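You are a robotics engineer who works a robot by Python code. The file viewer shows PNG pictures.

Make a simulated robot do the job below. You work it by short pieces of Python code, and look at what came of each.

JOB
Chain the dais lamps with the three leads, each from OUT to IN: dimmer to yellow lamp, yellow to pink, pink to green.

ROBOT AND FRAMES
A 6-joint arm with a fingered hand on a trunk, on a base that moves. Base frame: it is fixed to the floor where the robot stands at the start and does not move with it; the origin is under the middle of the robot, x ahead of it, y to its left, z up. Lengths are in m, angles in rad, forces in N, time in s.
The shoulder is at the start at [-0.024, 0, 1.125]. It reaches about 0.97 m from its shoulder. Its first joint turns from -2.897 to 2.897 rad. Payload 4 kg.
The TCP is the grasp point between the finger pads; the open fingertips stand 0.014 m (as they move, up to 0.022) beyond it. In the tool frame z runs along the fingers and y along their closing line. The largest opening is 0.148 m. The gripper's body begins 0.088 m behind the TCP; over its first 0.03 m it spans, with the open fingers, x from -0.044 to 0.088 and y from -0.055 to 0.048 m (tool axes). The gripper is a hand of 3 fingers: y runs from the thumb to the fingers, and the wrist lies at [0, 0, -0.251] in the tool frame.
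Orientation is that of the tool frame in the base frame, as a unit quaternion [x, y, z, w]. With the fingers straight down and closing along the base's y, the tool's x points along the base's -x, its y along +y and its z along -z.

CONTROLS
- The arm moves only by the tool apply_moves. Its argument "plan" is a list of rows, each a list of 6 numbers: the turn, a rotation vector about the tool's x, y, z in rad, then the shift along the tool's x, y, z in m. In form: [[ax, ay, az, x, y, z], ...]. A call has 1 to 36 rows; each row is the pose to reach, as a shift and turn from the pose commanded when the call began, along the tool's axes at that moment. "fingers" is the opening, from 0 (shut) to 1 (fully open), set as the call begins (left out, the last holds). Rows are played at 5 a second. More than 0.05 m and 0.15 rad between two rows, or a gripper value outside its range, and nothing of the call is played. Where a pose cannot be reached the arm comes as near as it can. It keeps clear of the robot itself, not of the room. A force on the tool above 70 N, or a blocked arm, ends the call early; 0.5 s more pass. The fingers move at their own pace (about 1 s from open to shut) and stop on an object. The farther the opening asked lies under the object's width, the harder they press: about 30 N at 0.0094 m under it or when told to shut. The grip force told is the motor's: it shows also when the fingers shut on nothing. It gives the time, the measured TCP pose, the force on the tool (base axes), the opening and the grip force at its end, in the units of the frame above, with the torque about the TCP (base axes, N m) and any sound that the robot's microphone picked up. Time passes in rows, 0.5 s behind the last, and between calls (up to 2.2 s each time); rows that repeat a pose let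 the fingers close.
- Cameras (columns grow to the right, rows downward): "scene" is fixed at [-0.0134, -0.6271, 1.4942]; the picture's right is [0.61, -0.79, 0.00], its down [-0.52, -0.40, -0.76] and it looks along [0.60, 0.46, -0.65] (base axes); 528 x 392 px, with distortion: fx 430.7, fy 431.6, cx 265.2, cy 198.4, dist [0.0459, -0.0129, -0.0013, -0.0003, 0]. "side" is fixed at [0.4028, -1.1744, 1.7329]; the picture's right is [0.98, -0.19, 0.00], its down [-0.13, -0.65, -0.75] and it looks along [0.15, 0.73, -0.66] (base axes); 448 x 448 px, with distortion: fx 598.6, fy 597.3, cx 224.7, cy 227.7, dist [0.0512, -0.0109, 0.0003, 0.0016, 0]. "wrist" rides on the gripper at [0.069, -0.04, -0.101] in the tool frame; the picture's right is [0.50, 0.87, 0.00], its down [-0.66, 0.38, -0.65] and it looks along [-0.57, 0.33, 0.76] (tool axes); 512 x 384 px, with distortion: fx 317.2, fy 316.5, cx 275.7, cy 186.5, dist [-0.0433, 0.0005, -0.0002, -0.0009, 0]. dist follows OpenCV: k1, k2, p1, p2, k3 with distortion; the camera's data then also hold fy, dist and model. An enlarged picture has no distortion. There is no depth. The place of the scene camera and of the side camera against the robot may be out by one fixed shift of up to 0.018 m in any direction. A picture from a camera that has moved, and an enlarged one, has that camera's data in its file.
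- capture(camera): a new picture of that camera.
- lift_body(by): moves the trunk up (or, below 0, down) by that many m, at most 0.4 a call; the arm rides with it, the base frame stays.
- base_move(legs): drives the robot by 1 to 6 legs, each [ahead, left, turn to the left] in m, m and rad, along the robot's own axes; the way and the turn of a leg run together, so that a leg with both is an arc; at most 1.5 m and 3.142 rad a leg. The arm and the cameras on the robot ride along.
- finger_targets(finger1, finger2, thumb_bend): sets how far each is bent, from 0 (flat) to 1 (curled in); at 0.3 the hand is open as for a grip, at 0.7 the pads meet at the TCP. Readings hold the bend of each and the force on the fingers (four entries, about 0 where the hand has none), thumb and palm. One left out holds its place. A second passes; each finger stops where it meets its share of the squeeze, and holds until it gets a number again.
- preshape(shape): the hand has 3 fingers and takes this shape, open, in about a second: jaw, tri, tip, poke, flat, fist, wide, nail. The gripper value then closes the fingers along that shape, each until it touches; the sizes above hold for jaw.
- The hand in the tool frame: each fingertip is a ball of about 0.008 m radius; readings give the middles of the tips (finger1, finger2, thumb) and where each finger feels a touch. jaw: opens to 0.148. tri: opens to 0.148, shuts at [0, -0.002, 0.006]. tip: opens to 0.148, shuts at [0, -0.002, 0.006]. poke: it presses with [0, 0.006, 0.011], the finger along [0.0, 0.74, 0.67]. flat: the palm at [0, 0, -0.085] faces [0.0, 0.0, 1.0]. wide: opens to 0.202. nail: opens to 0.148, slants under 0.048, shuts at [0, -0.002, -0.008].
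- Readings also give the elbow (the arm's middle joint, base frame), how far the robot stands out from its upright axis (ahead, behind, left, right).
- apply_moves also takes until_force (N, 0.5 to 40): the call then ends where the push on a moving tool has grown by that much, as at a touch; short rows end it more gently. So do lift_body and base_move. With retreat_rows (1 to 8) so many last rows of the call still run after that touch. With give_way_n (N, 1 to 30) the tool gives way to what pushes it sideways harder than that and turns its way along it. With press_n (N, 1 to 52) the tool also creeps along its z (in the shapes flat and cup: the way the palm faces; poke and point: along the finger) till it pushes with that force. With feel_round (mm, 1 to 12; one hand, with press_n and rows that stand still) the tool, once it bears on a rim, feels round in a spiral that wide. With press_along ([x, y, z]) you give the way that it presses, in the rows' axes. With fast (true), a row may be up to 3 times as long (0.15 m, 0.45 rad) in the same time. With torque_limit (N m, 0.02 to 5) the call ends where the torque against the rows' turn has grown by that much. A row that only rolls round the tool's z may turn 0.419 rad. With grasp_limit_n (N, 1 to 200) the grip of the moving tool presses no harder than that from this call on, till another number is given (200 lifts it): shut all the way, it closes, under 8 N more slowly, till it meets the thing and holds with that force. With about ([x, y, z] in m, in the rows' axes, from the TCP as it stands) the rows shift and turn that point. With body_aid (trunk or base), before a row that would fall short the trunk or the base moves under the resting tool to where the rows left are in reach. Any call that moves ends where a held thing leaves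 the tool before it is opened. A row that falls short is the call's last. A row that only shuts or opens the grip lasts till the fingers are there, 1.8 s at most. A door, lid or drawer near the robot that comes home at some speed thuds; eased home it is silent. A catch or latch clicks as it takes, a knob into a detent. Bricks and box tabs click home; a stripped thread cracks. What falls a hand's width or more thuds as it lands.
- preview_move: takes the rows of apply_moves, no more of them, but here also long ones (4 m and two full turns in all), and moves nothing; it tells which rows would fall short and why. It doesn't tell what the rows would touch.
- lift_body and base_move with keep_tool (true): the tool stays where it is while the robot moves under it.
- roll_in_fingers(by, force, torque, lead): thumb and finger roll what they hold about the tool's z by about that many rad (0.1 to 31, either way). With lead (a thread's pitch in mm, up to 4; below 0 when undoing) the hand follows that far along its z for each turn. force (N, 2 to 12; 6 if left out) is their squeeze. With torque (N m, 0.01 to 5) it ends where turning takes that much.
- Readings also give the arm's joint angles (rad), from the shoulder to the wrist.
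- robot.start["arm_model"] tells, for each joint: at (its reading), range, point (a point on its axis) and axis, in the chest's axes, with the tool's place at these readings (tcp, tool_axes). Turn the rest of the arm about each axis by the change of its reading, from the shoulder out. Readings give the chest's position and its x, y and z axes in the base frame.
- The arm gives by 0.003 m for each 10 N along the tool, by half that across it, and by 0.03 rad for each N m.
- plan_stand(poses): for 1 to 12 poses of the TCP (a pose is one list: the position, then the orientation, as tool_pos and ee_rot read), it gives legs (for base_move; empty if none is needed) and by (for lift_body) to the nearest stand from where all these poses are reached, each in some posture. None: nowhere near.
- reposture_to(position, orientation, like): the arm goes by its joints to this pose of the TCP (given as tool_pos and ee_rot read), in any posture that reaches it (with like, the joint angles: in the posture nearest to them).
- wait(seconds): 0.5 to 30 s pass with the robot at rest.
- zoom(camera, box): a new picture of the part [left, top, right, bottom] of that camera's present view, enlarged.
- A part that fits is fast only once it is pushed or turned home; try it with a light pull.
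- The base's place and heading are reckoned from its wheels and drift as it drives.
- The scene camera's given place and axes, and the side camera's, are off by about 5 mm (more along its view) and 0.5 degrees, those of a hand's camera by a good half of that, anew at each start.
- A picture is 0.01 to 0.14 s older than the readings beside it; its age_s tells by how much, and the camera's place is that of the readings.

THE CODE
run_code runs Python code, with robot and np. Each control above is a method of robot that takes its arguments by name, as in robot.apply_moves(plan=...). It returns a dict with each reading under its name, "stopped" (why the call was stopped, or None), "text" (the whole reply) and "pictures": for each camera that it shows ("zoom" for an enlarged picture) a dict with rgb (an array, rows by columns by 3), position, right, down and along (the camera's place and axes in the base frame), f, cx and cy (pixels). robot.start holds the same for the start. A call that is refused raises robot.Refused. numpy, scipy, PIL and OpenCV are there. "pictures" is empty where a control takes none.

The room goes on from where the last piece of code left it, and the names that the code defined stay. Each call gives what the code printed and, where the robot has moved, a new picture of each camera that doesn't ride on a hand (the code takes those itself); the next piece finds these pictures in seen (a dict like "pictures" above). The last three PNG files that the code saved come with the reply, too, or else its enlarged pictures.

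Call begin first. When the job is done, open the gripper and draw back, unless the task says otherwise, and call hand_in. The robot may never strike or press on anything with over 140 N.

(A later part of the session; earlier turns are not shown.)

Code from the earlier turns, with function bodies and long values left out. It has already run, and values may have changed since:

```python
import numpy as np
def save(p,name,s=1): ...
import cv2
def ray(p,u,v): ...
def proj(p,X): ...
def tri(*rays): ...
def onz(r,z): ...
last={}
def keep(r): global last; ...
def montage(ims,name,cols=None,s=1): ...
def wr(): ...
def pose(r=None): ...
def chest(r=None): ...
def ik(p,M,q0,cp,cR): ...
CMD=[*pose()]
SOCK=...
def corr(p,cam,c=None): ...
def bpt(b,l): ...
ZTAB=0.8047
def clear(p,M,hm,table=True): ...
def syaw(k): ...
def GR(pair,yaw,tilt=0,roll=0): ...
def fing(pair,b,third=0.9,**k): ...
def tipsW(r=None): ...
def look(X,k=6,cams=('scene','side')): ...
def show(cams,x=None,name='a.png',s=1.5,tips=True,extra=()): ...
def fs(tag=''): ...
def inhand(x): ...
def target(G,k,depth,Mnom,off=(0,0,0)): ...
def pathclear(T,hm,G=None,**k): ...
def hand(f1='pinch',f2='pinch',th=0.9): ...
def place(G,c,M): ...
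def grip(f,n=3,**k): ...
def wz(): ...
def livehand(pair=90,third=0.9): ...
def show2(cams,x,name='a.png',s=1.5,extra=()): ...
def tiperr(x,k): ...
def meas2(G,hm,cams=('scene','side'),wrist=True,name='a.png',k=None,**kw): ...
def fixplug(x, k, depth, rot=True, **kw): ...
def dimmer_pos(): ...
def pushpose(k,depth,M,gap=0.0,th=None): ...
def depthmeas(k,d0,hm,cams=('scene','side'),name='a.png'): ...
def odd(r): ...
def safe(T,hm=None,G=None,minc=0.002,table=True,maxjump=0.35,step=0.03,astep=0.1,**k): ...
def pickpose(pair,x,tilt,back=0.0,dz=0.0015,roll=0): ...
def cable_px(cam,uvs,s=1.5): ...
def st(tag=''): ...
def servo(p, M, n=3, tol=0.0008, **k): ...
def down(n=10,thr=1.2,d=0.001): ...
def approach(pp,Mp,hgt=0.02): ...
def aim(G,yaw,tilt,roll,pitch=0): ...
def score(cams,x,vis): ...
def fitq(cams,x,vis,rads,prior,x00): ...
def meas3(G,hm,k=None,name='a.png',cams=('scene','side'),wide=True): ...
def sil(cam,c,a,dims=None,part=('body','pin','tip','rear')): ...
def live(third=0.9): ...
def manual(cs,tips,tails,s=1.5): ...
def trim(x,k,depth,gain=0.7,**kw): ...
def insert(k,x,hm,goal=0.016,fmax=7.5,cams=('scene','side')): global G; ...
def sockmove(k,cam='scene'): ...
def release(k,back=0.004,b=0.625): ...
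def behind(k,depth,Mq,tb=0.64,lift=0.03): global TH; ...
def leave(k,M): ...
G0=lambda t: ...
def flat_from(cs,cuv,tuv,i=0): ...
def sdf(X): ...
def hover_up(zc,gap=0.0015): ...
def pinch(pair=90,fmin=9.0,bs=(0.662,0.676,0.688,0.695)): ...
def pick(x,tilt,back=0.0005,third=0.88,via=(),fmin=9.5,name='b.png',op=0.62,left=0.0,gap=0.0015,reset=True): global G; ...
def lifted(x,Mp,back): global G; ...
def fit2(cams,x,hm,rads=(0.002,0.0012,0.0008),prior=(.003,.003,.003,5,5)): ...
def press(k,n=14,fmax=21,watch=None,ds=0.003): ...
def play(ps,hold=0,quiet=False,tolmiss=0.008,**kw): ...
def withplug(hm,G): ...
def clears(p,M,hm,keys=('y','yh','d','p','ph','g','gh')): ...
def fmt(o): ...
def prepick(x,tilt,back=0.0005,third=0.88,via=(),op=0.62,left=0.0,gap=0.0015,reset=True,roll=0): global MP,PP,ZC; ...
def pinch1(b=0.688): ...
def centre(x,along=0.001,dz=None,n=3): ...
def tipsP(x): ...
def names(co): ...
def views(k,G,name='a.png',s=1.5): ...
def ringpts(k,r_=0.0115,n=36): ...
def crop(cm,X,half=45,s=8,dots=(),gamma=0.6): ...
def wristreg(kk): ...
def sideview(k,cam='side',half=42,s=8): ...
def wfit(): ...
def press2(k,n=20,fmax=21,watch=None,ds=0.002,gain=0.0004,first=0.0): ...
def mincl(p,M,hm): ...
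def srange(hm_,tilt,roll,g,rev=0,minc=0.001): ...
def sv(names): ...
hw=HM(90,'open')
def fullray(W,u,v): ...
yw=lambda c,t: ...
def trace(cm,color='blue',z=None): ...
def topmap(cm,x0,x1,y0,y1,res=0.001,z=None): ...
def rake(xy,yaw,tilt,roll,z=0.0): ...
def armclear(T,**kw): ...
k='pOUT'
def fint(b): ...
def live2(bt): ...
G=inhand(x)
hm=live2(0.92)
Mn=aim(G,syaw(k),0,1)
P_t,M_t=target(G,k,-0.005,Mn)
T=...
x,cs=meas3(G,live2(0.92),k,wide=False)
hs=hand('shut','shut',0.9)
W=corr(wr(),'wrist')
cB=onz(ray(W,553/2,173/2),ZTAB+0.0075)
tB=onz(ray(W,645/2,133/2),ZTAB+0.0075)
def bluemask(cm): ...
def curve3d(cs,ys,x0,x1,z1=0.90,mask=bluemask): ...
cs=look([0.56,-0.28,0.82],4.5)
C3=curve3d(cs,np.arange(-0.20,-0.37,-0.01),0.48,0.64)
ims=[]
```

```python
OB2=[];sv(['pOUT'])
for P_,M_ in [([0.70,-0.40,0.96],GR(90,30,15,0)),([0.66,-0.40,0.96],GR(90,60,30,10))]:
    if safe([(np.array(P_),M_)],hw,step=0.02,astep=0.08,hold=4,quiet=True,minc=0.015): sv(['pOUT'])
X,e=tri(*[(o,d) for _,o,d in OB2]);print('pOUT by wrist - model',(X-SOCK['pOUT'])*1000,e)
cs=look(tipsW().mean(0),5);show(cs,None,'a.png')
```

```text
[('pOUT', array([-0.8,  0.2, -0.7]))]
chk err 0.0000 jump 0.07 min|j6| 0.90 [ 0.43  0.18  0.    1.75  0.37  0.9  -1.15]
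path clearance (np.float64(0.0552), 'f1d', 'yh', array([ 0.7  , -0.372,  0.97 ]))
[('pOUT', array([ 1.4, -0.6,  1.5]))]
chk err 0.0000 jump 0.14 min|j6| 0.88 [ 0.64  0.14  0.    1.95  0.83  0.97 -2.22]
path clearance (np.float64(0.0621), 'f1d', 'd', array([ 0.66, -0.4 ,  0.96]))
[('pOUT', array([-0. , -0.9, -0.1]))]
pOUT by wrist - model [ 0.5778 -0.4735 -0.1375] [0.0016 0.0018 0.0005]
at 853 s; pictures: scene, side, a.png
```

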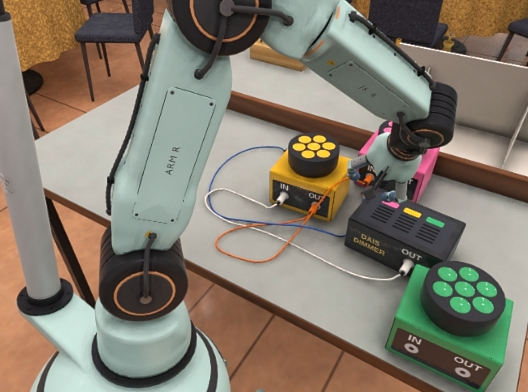

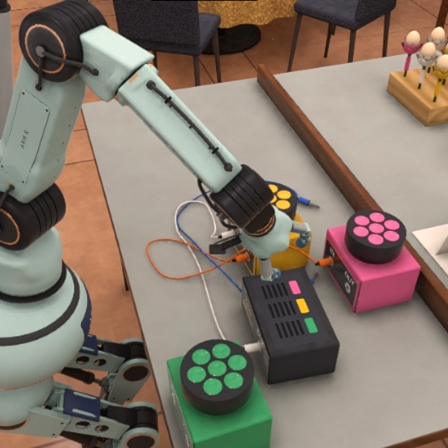

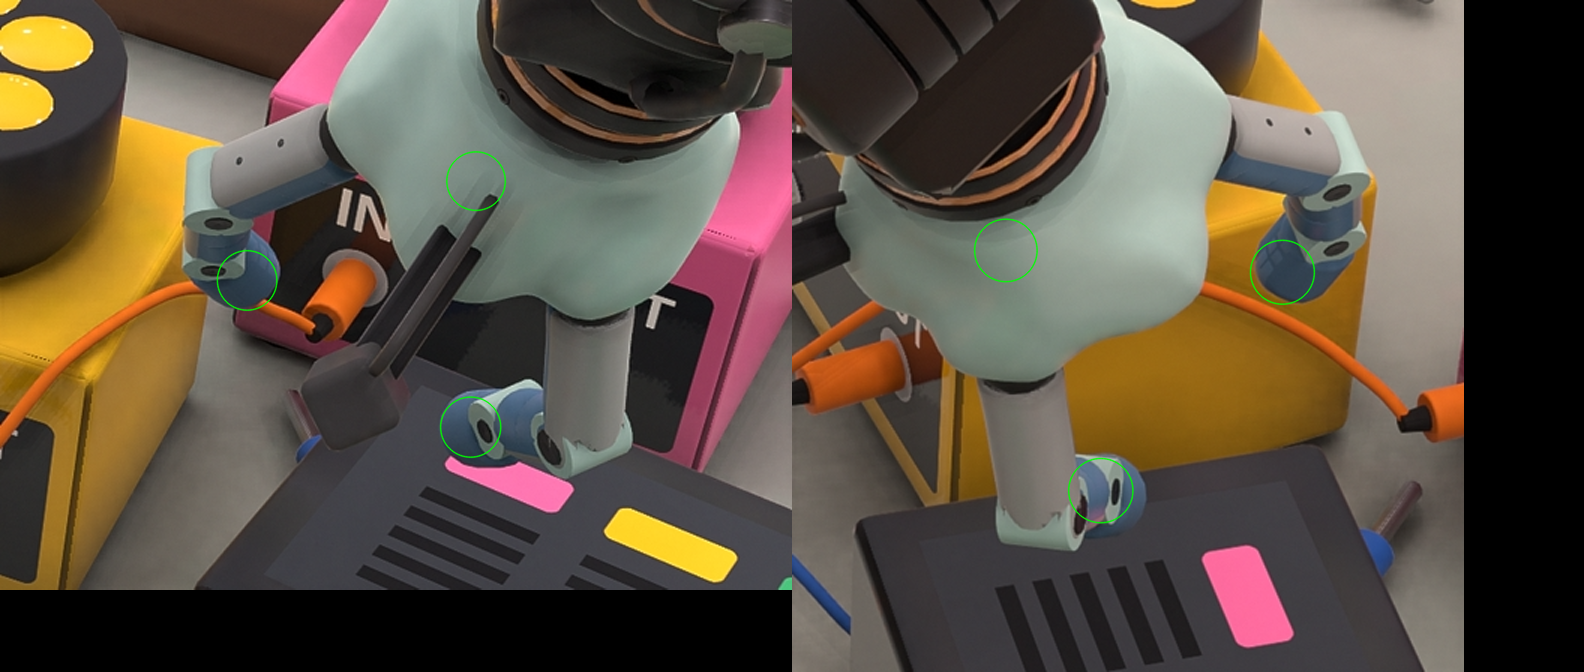

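```python
grip(0.23,4);fing(90,0.635,0.88);keep(robot.wait(seconds=0.5));CMD[:]=pose()
safe([(np.array([0.62,-0.40,0.98]),GR(90,10,15,0)),(np.array([0.58,-0.38,0.98]),GR(90,-40,10,-12))],hw,step=0.02,astep=0.08,quiet=True)
r=keep(robot.base_move(legs=[[-0.045,0,0]]));print(r['stopped'],r['robot x, y, heading']);CMD[:]=pose()
PC=np.array([0.5735,-0.3165,0.833]);gc=np.array([0,0.003,0.0055])
ORG=curve3d(look([0.56,-0.28,0.84],4.5),[-0.28],0.5,0.6)
orange=np.array([[0.53,-0.283,0.812],[0.557,-0.287,0.833],[0.58,-0.29,0.86],[0.60,-0.292,0.885],[0.625,-0.295,0.908]])
orange=np.concatenate([np.linspace(orange[i],orange[i+1],8) for i in range(4)])
for yaw in (-57,-45):
  for tilt in (0,10,20):
    for roll in (-15,-25,-35):
        M=GR(90,yaw,tilt,roll);p=PC-M@gc;S_=hw[0];X=p+S_[:,:3]@M.T;do=(np.linalg.norm(X[:,None]-orange[None],axis=2).min(1)-S_[:,3]-0.002)
        q,e=ik(p,M,np.array(last['joint angles']),*chest());c=clear(p,M,hw)
        print(yaw,tilt,roll,'%.1f %s-%s'%(c[0]*1000,c[1],c[2]),'orange %.1f %s'%(do.min()*1000,hw[1][do.argmin()]),q.round(2),'%.4f'%e)
```

```text
chk err 0.0000 jump 0.13 min|j6| 0.78 [ 0.49 -0.17  0.    2.16  0.36  0.78  0.02]
path clearance (np.float64(0.0632), 'f1d', 'd', array([ 0.658, -0.4  ,  0.961]))
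None [0.1842, -0.2504, 0.01]
-57 0 -15 8.3 f1d-o2 orange 13.7 f1p [0.29 0.15 0.   2.23 0.59 0.46 0.2 ] 0.0000
-57 0 -25 9.4 f1d-o2 orange 17.8 f1m [ 0.38  0.15  0.    2.33  1.13  0.47 -0.39] 0.0000
-57 0 -35 10.2 f2d-table orange 19.6 f1d [ 0.47  0.18  0.    2.4   1.54  0.6  -0.87] 0.0000
-57 10 -15 8.1 f1d-o2 orange 7.6 f1p [0.2  0.1  0.   2.34 0.4  0.22 0.46] 0.0000
-57 10 -25 9.9 f1d-o2 orange 13.3 f1m [ 0.29  0.1   0.    2.43  1.58  0.25 -0.76] 0.0000
-57 10 -35 11.5 f2d-table orange 17.0 f1m [ 0.38  0.13  0.    2.51  2.03  0.48 -1.26] 0.0000
-57 20 -15 7.8 f1d-o2 orange 2.3 f1m [ 0.08  0.09  0.    2.42 -1.33  0.11  2.27] 0.0000
-57 20 -25 10.3 f1d-o2 orange 9.0 f1m [ 0.17  0.08  0.    2.52 -0.2  -0.2   1.13] 0.0000
-57 20 -35 12.3 f1d-o2 orange 13.9 f1m [ 0.26  0.12  0.    2.57  2.64  0.44 -1.74] 0.0101
-45 0 -15 4.1 f1d-o2 orange 6.0 f1p [ 0.31  0.17  0.    2.2   0.59  0.54 -0.02] 0.0000
-45 0 -25 6.0 f1d-o2 orange 12.4 f1m [ 0.41  0.18  0.    2.27  1.01  0.58 -0.49] 0.0000
-45 0 -35 7.2 f1d-o2 orange 15.7 f1d [ 0.51  0.23  0.    2.32  1.31  0.7  -0.86] 0.0000
-45 10 -15 4.3 f1d-o2 orange 2.0 f1m [ 0.24  0.11  0.    2.32  0.65  0.29 -0.02] 0.0000
-45 10 -25 6.3 f1d-o2 orange 8.7 f1m [ 0.35  0.12  0.    2.39  1.37  0.38 -0.8 ] 0.0000
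-45 10 -35 8.1 f1d-o2 orange 13.4 f1m [ 0.46  0.17  0.    2.45  1.69  0.58 -1.18] 0.0000
-45 20 -15 4.4 f1d-o2 orange -1.7 f1m [ 0.16  0.08  0.    2.43  1.37  0.02 -0.68] 0.0000
-45 20 -25 6.7 f1d-o2 orange 5.5 f1m [ 0.27  0.09  0.    2.51  2.24  0.28 -1.58] 0.0000
-45 20 -35 8.9 f1d-o2 orange 11.3 f1m [ 0.38  0.14  0.    2.56  2.24  0.55 -1.63] 0.0000
at 863 s; pictures: scene, side, 1220_zoom.png, 1221_zoom.png
```

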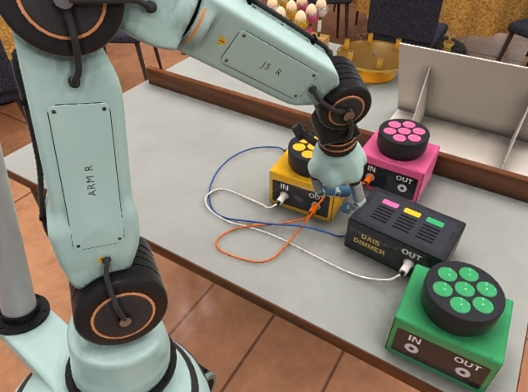

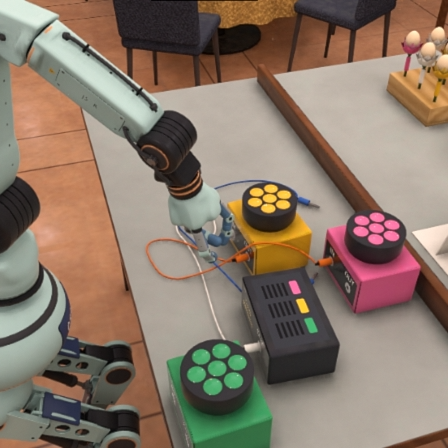

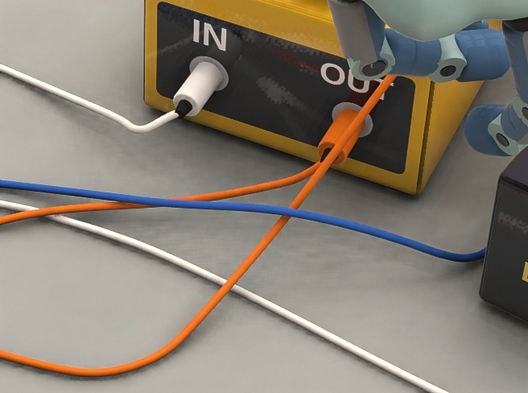

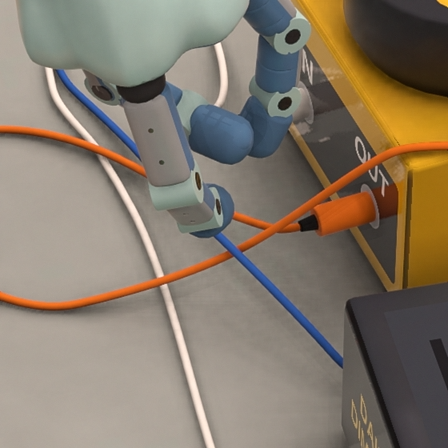

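```python
M=GR(90,-57,-8,-20);p=PC-M@np.array([0,0.003,0.0045])
T=[(p-M[:,2]*0.06,M),(p,M)]
r=safe(T,hw,step=0.012,astep=0.06,hold=3,quiet=True);servo(p,M);st()
cs=look(PC,6)+[corr(wz(),'wrist')];show(cs,None,'a.png')
print(curve3d(cs[:2],[-0.30,-0.31,-0.32,-0.33,-0.34],0.54,0.62).round(4),tipsW()[:2].mean(0))
```

```text
chk err 0.0000 jump 0.04 min|j6| 0.63 [ 0.39  0.21  0.    2.19  0.8   0.63 -0.08]
path clearance (np.float64(0.0087), 'f1d', 'o2', array([ 0.571, -0.315,  0.838]))
servo err [ 0.0749 -0.3584 -1.5798]
 868.6 [[0.0179, 0.0108, 0.0058], [-0.0178, 0.011, 0.0052], [-0.0001, 0.0193, -0.0185]] [0.0, 0.0, 0.0, 0.0, 0.0, 0.0] None None
[[ 0.592  -0.3     0.8037  0.    ]
 [ 0.588  -0.31    0.8132  0.    ]
 [ 0.585  -0.32    0.8217  0.0639]
 [ 0.584  -0.33    0.8272  0.8784]
 [ 0.582  -0.34    0.8342  0.157 ]] [ 0.5784 -0.3229  0.8294]
at 869 s; pictures: scene, side, a.png
```

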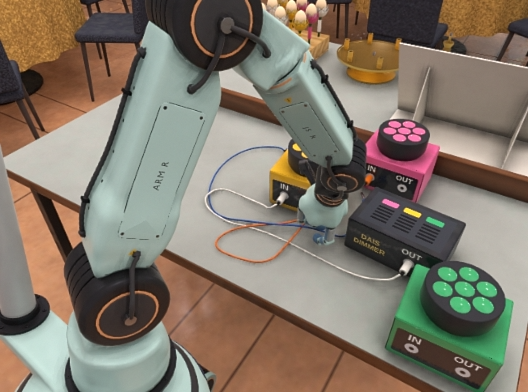

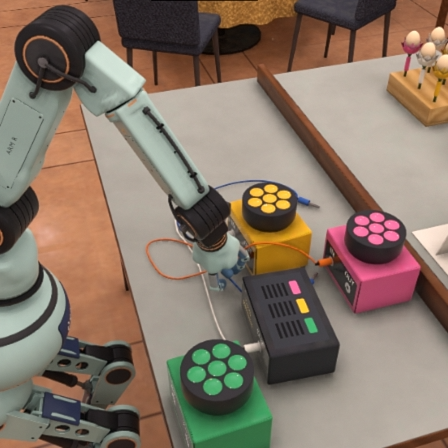

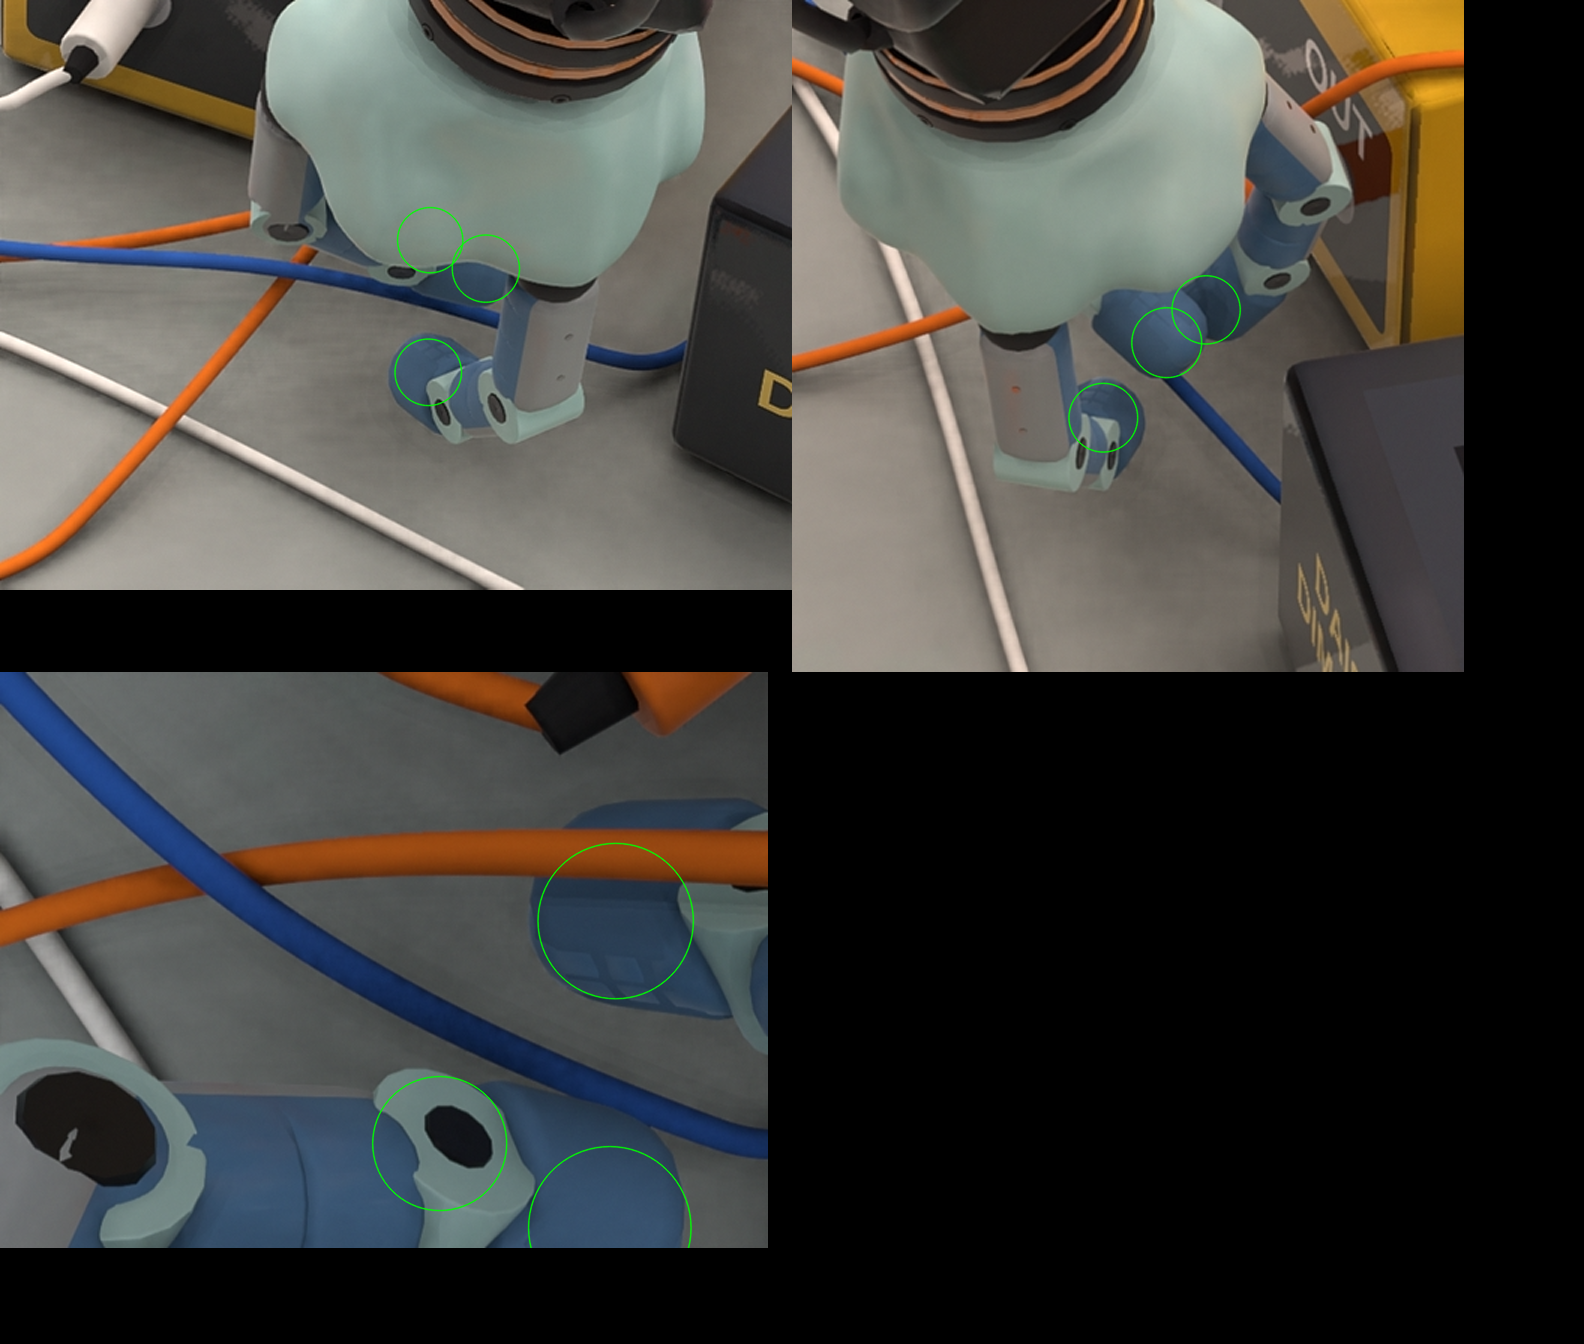

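```python
fing(90,0.74,None);keep(robot.wait(seconds=1.5));st();fs()
cs=look(PC,6)+[corr(wz(),'wrist')];show(cs,None,'a.png',tips=False)
```

```text
871.3 [[0.0077, 0.0023, 0.0042], [-0.0073, 0.0019, 0.0038], [0.0013, 0.0201, -0.0213]] [0.0, 0.0, 0.0, 0.0, 0.0, 0.0] None None
 871.3 [0.71, 0.71, 0.92] [[0.0077, 0.0023, 0.0042], [-0.0073, 0.0019, 0.0038], [0.0013, 0.0201, -0.0213]] [0.0, 0.0, 0.0, 0.0, 0.0, 0.0] 0.0177 0.1 None
at 871 s; pictures: scene, side, a.png
```

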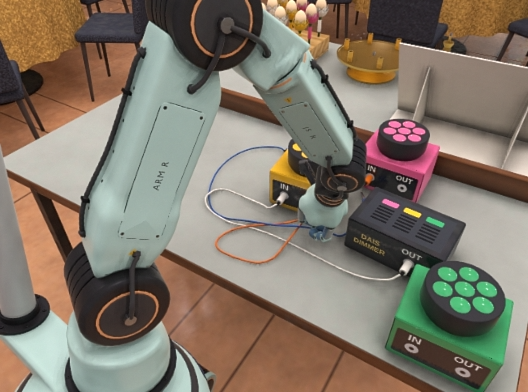

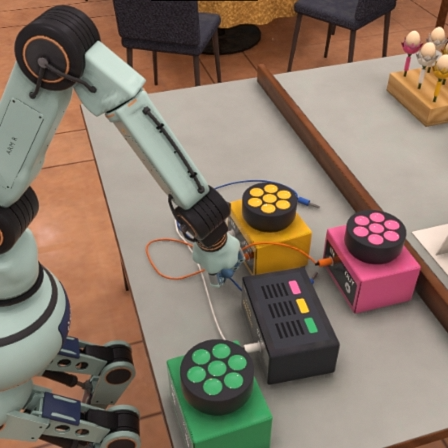

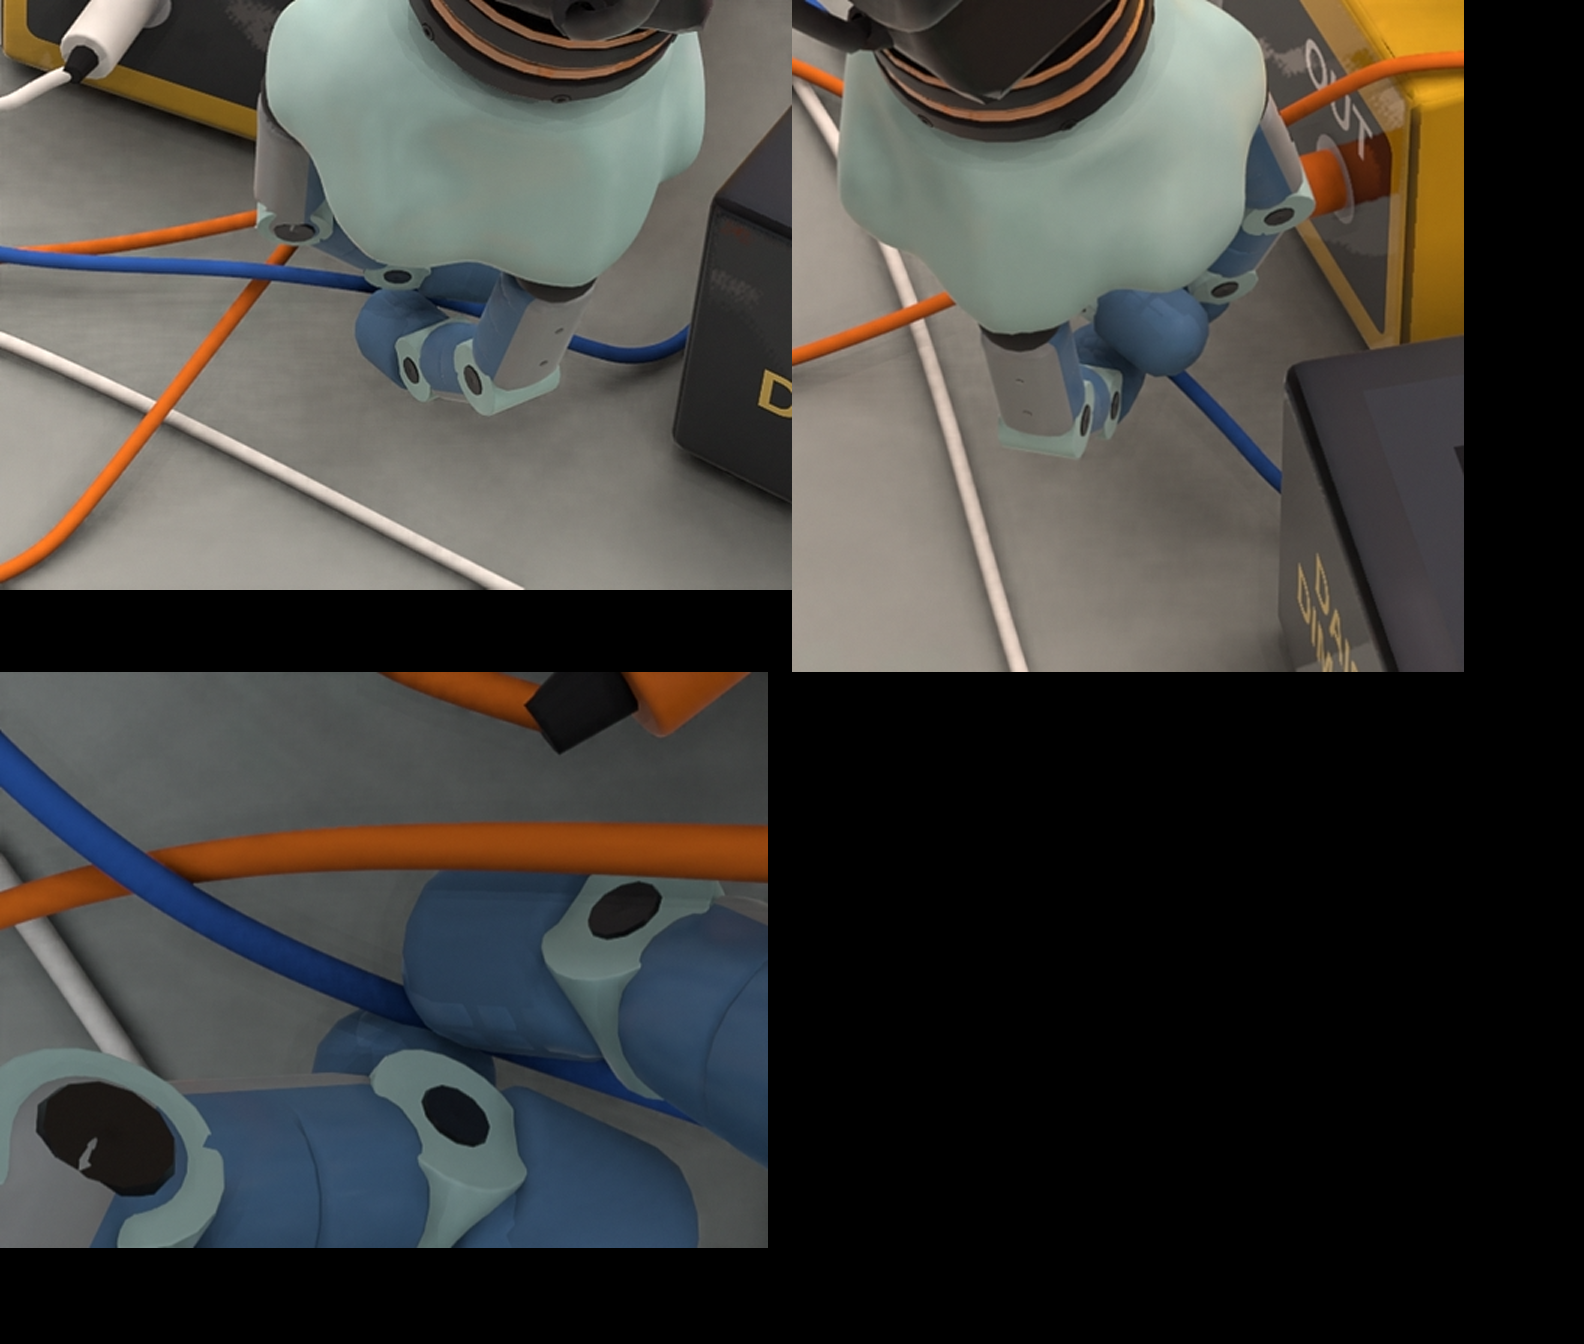

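```python
hs=hand('shut','shut',0.9)
r=safe([(CMD[0]+[-0.015,-0.015,0.004],CMD[1]),(CMD[0]+[-0.04,-0.025,0.01],CMD[1])],hs,step=0.004,hold=2,quiet=True,until_force=3);st();print(last.get('mean force'))
cs=look([0.63,-0.35,0.82],3.5)+[corr(wr(),'wrist')];montage(cs,'a.png',2,1.5)
```

```text
chk err 0.0000 jump 0.01 min|j6| 0.63 [ 0.49  0.15  0.    2.27  0.81  0.67 -0.18]
path clearance (np.float64(0.018), 'f1d', 'o2', array([ 0.568, -0.317,  0.837]))
 874.7 [[0.0077, 0.0023, 0.0042], [-0.0073, 0.0019, 0.0038], [0.0001, 0.021, -0.0217]] [0.0, 0.0, 0.1, 0.0, 0.0, 0.0] None None
[-0.11, -0.18, -0.3]
at 875 s; pictures: scene, side, a.png
```

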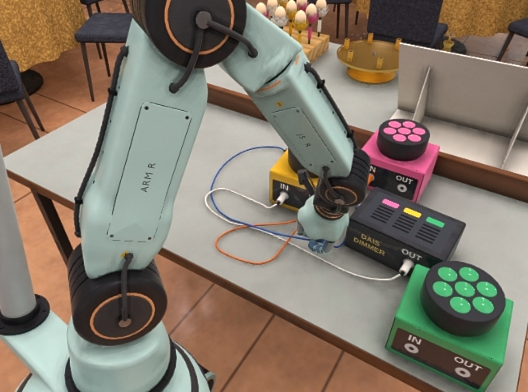

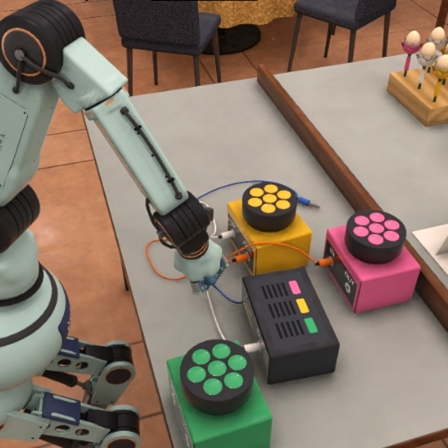

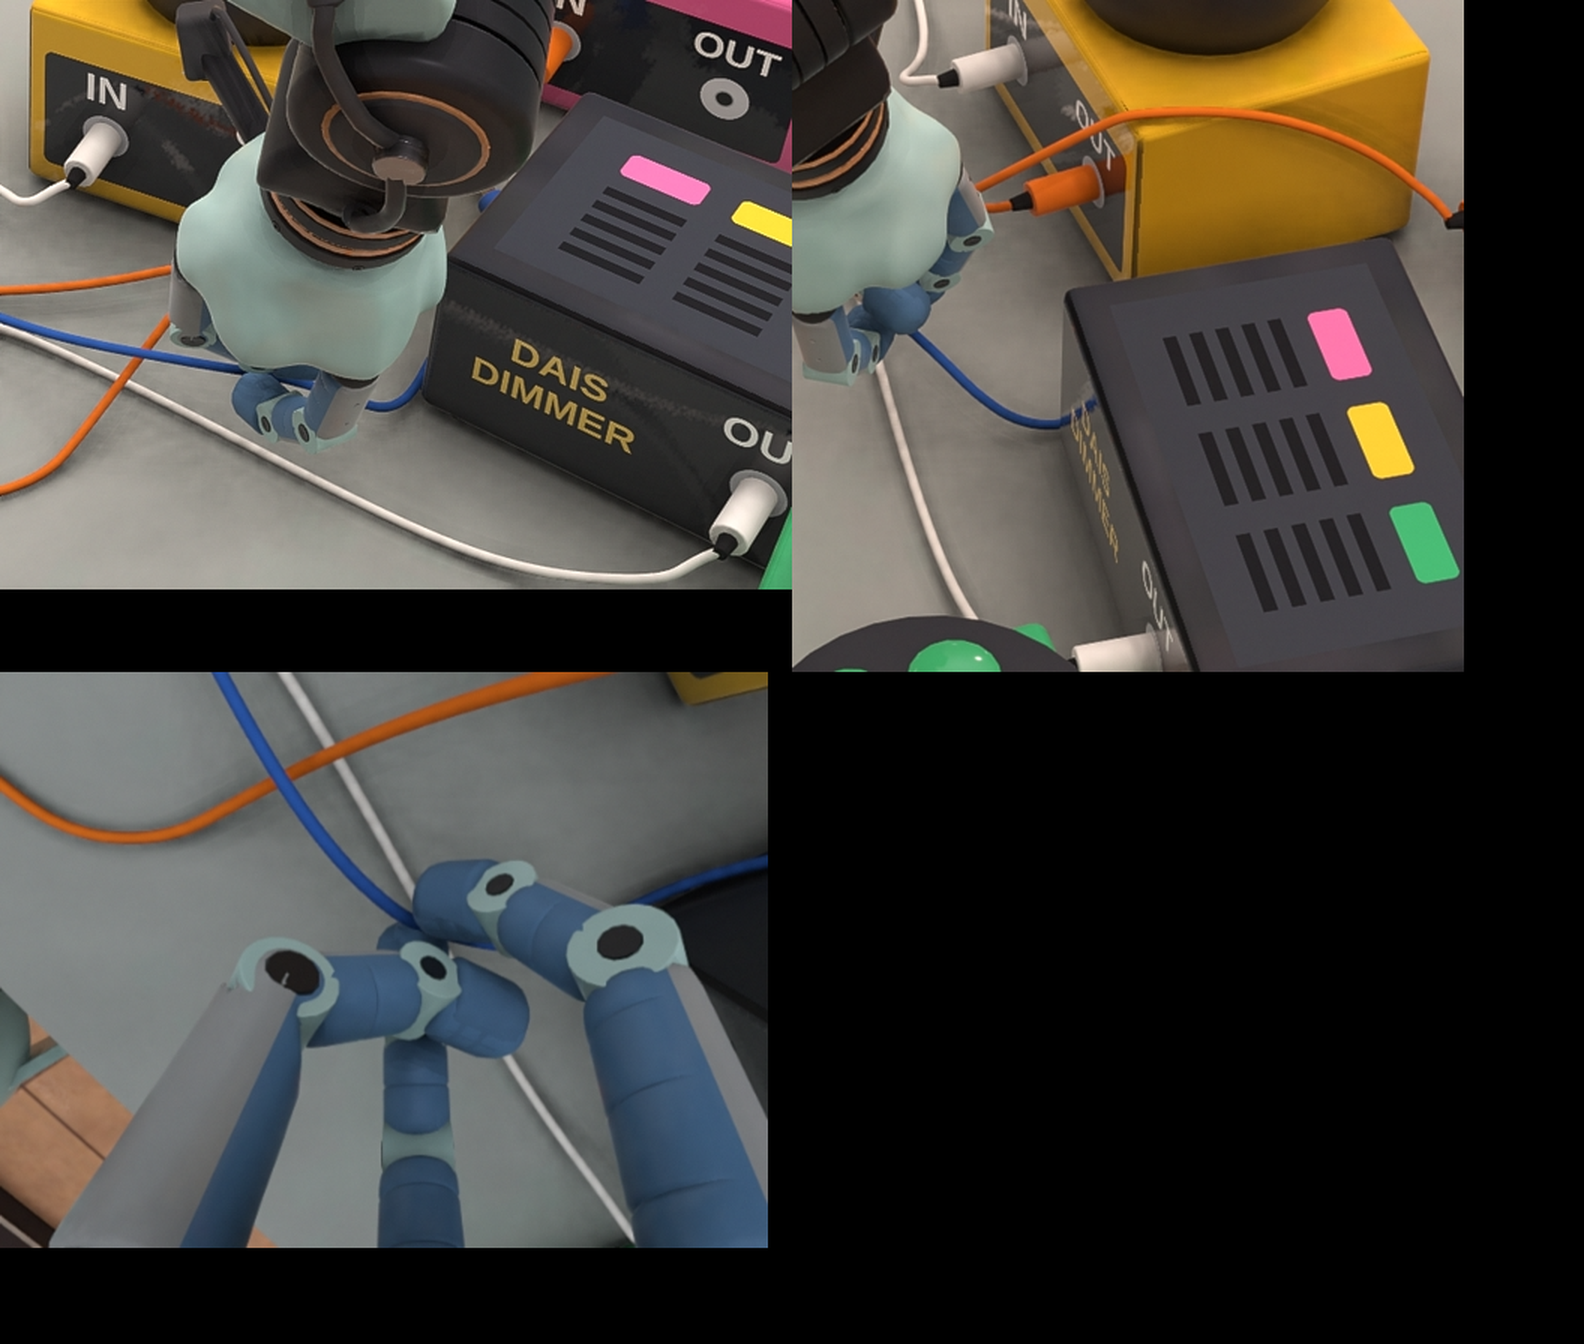

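```python
M2=GR(90,-35,-12,-15)
r=safe([(np.array([0.47,-0.343,0.865]),M2),(np.array([0.425,-0.345,0.88]),M2)],hs,step=0.005,astep=0.04,hold=2,quiet=True,until_force=3);st();print(last.get('mean force'))
cs=look([0.56,-0.35,0.82],3.5)+[corr(wr(),'wrist')];montage(cs,'a.png',2,1.5)
```

```text
chk err 0.0000 jump 0.03 min|j6| 0.69 [ 0.61  0.    0.    2.35  0.47  0.91 -0.37]
path clearance (np.float64(0.0288), 'f2d', 'table', array([ 0.527, -0.339,  0.847]))
 880.2 [[0.0077, 0.0023, 0.0042], [-0.0073, 0.0019, 0.0038], [0.001, 0.0189, -0.0218]] [0.1, 0.0, 0.0, 0.0, 0.1, 0.0] None None
[0.1, -0.05, -0.32]
at 880 s; pictures: scene, side, a.png
```

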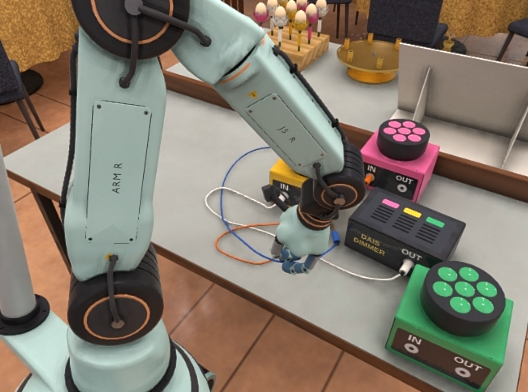

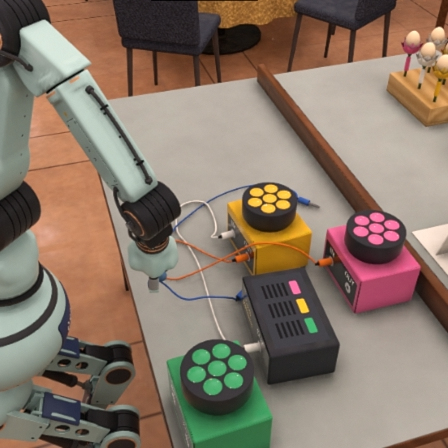

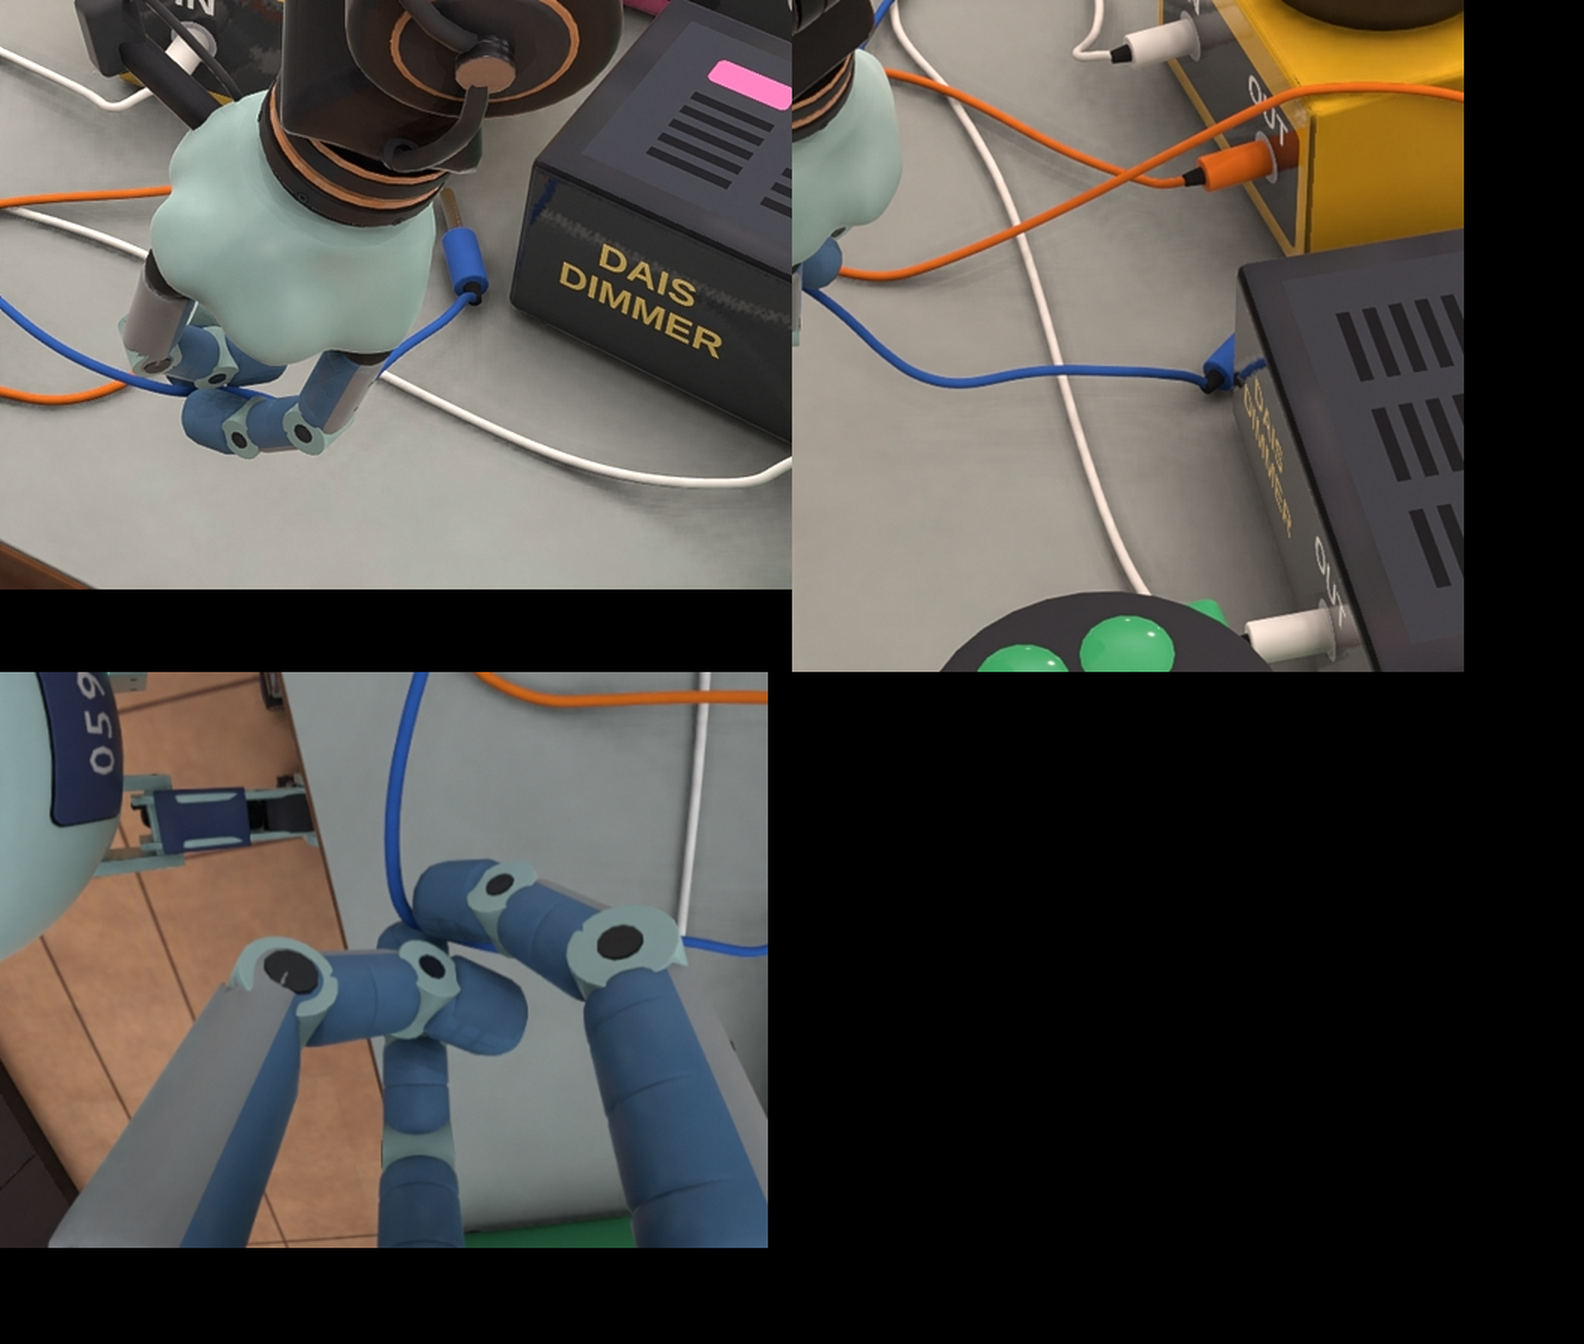

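```python
M3=GR(90,-15,-10,-12)
r=safe([(np.array([0.42,-0.375,0.93]),M3),(np.array([0.395,-0.41,0.955]),M3)],hs,step=0.005,astep=0.04,hold=2,quiet=True,until_force=3);st();print(last.get('mean force'))
cs=look([0.50,-0.37,0.83],3.5)+[corr(wr(),'wrist')];montage(cs,'a.png',2,1.5)
```

```text
chk err 0.0000 jump 0.02 min|j6| 0.92 [ 0.77 -0.09  0.    2.19  0.25  1.17 -0.65]
path clearance (np.float64(0.066), 'f2d', 'table', array([ 0.425, -0.348,  0.884]))
 885.5 [[0.0077, 0.0023, 0.0042], [-0.0073, 0.0019, 0.0038], [-0.0001, 0.0199, -0.0206]] [0.1, 0.1, 0.1, 0.0, 0.0, 0.1] None None
[0.13, 0.22, -0.12]
at 886 s; pictures: scene, side, a.png
```

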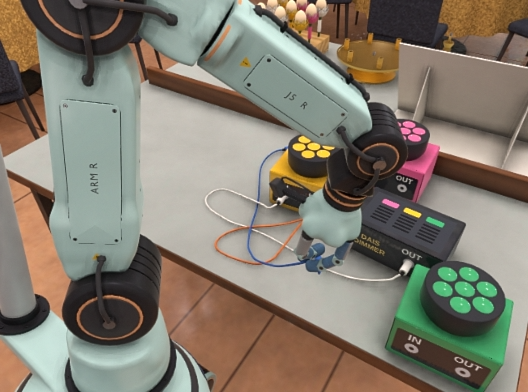

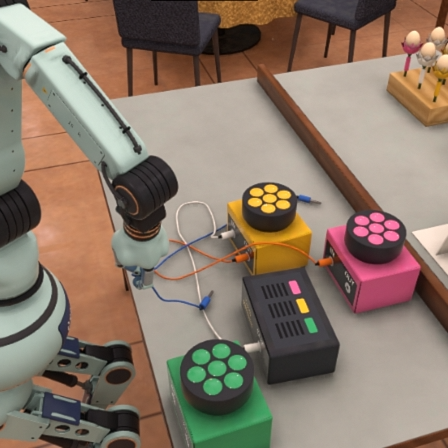

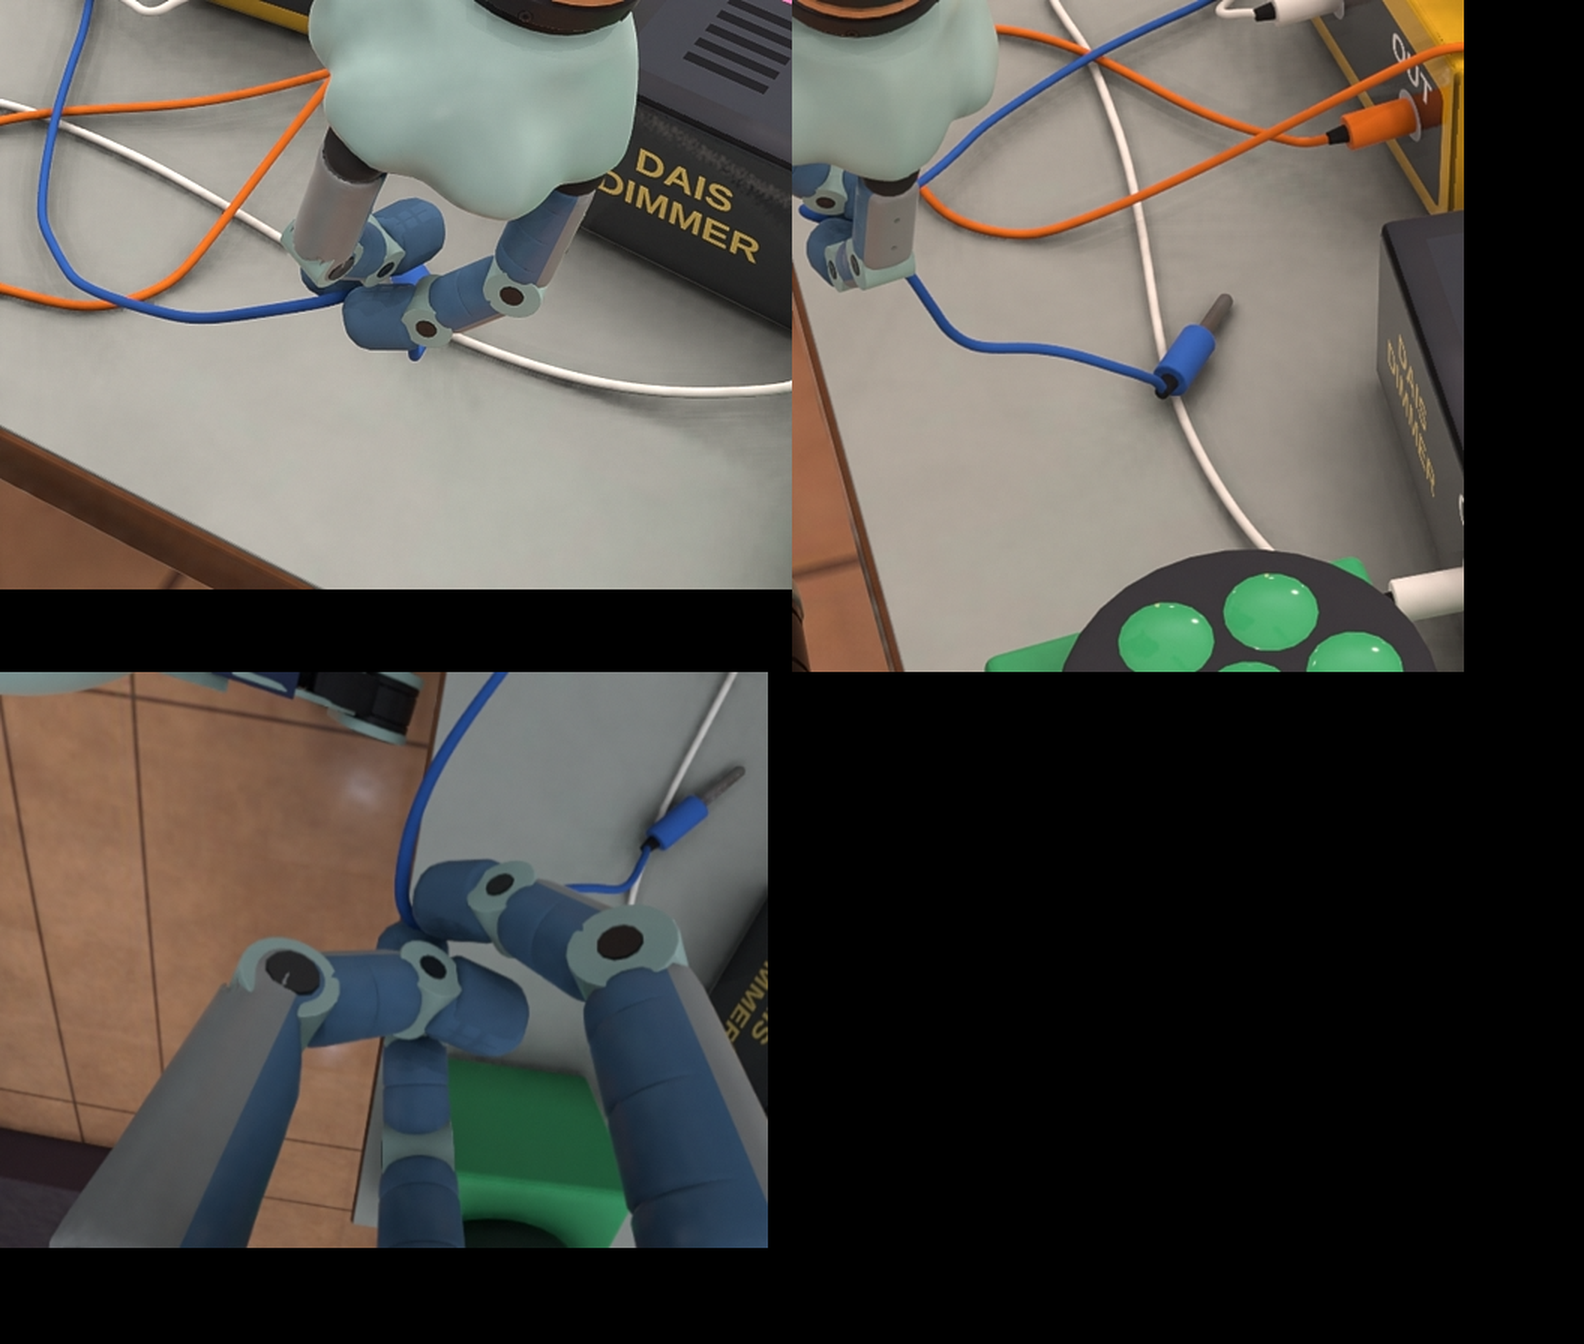

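```python
r=safe([(np.array([0.375,-0.425,0.975]),M3),(np.array([0.355,-0.43,0.975]),M3)],hs,step=0.005,astep=0.04,hold=2,quiet=True,until_force=3);st();print(last.get('mean force'))
cs=look([0.47,-0.39,0.82],5)+look([0.57,-0.14,0.82],4);montage(cs,'a.png',2,1.5)
```

```text
chk err 0.0000 jump 0.01 min|j6| 1.18 [ 0.91 -0.14  0.    2.21  0.22  1.24 -0.78]
path clearance (np.float64(0.1206), 'f2p', 'g', array([ 0.392, -0.412,  0.958]))
 890.1 [[0.0077, 0.0023, 0.0042], [-0.0073, 0.0019, 0.0038], [-0.0004, 0.0201, -0.0219]] [0.1, 0.0, 0.1, 0.1, 0.1, 0.0] None None
[0.1, 0.1, -0.25]
at 890 s; pictures: scene, side, a.png
```

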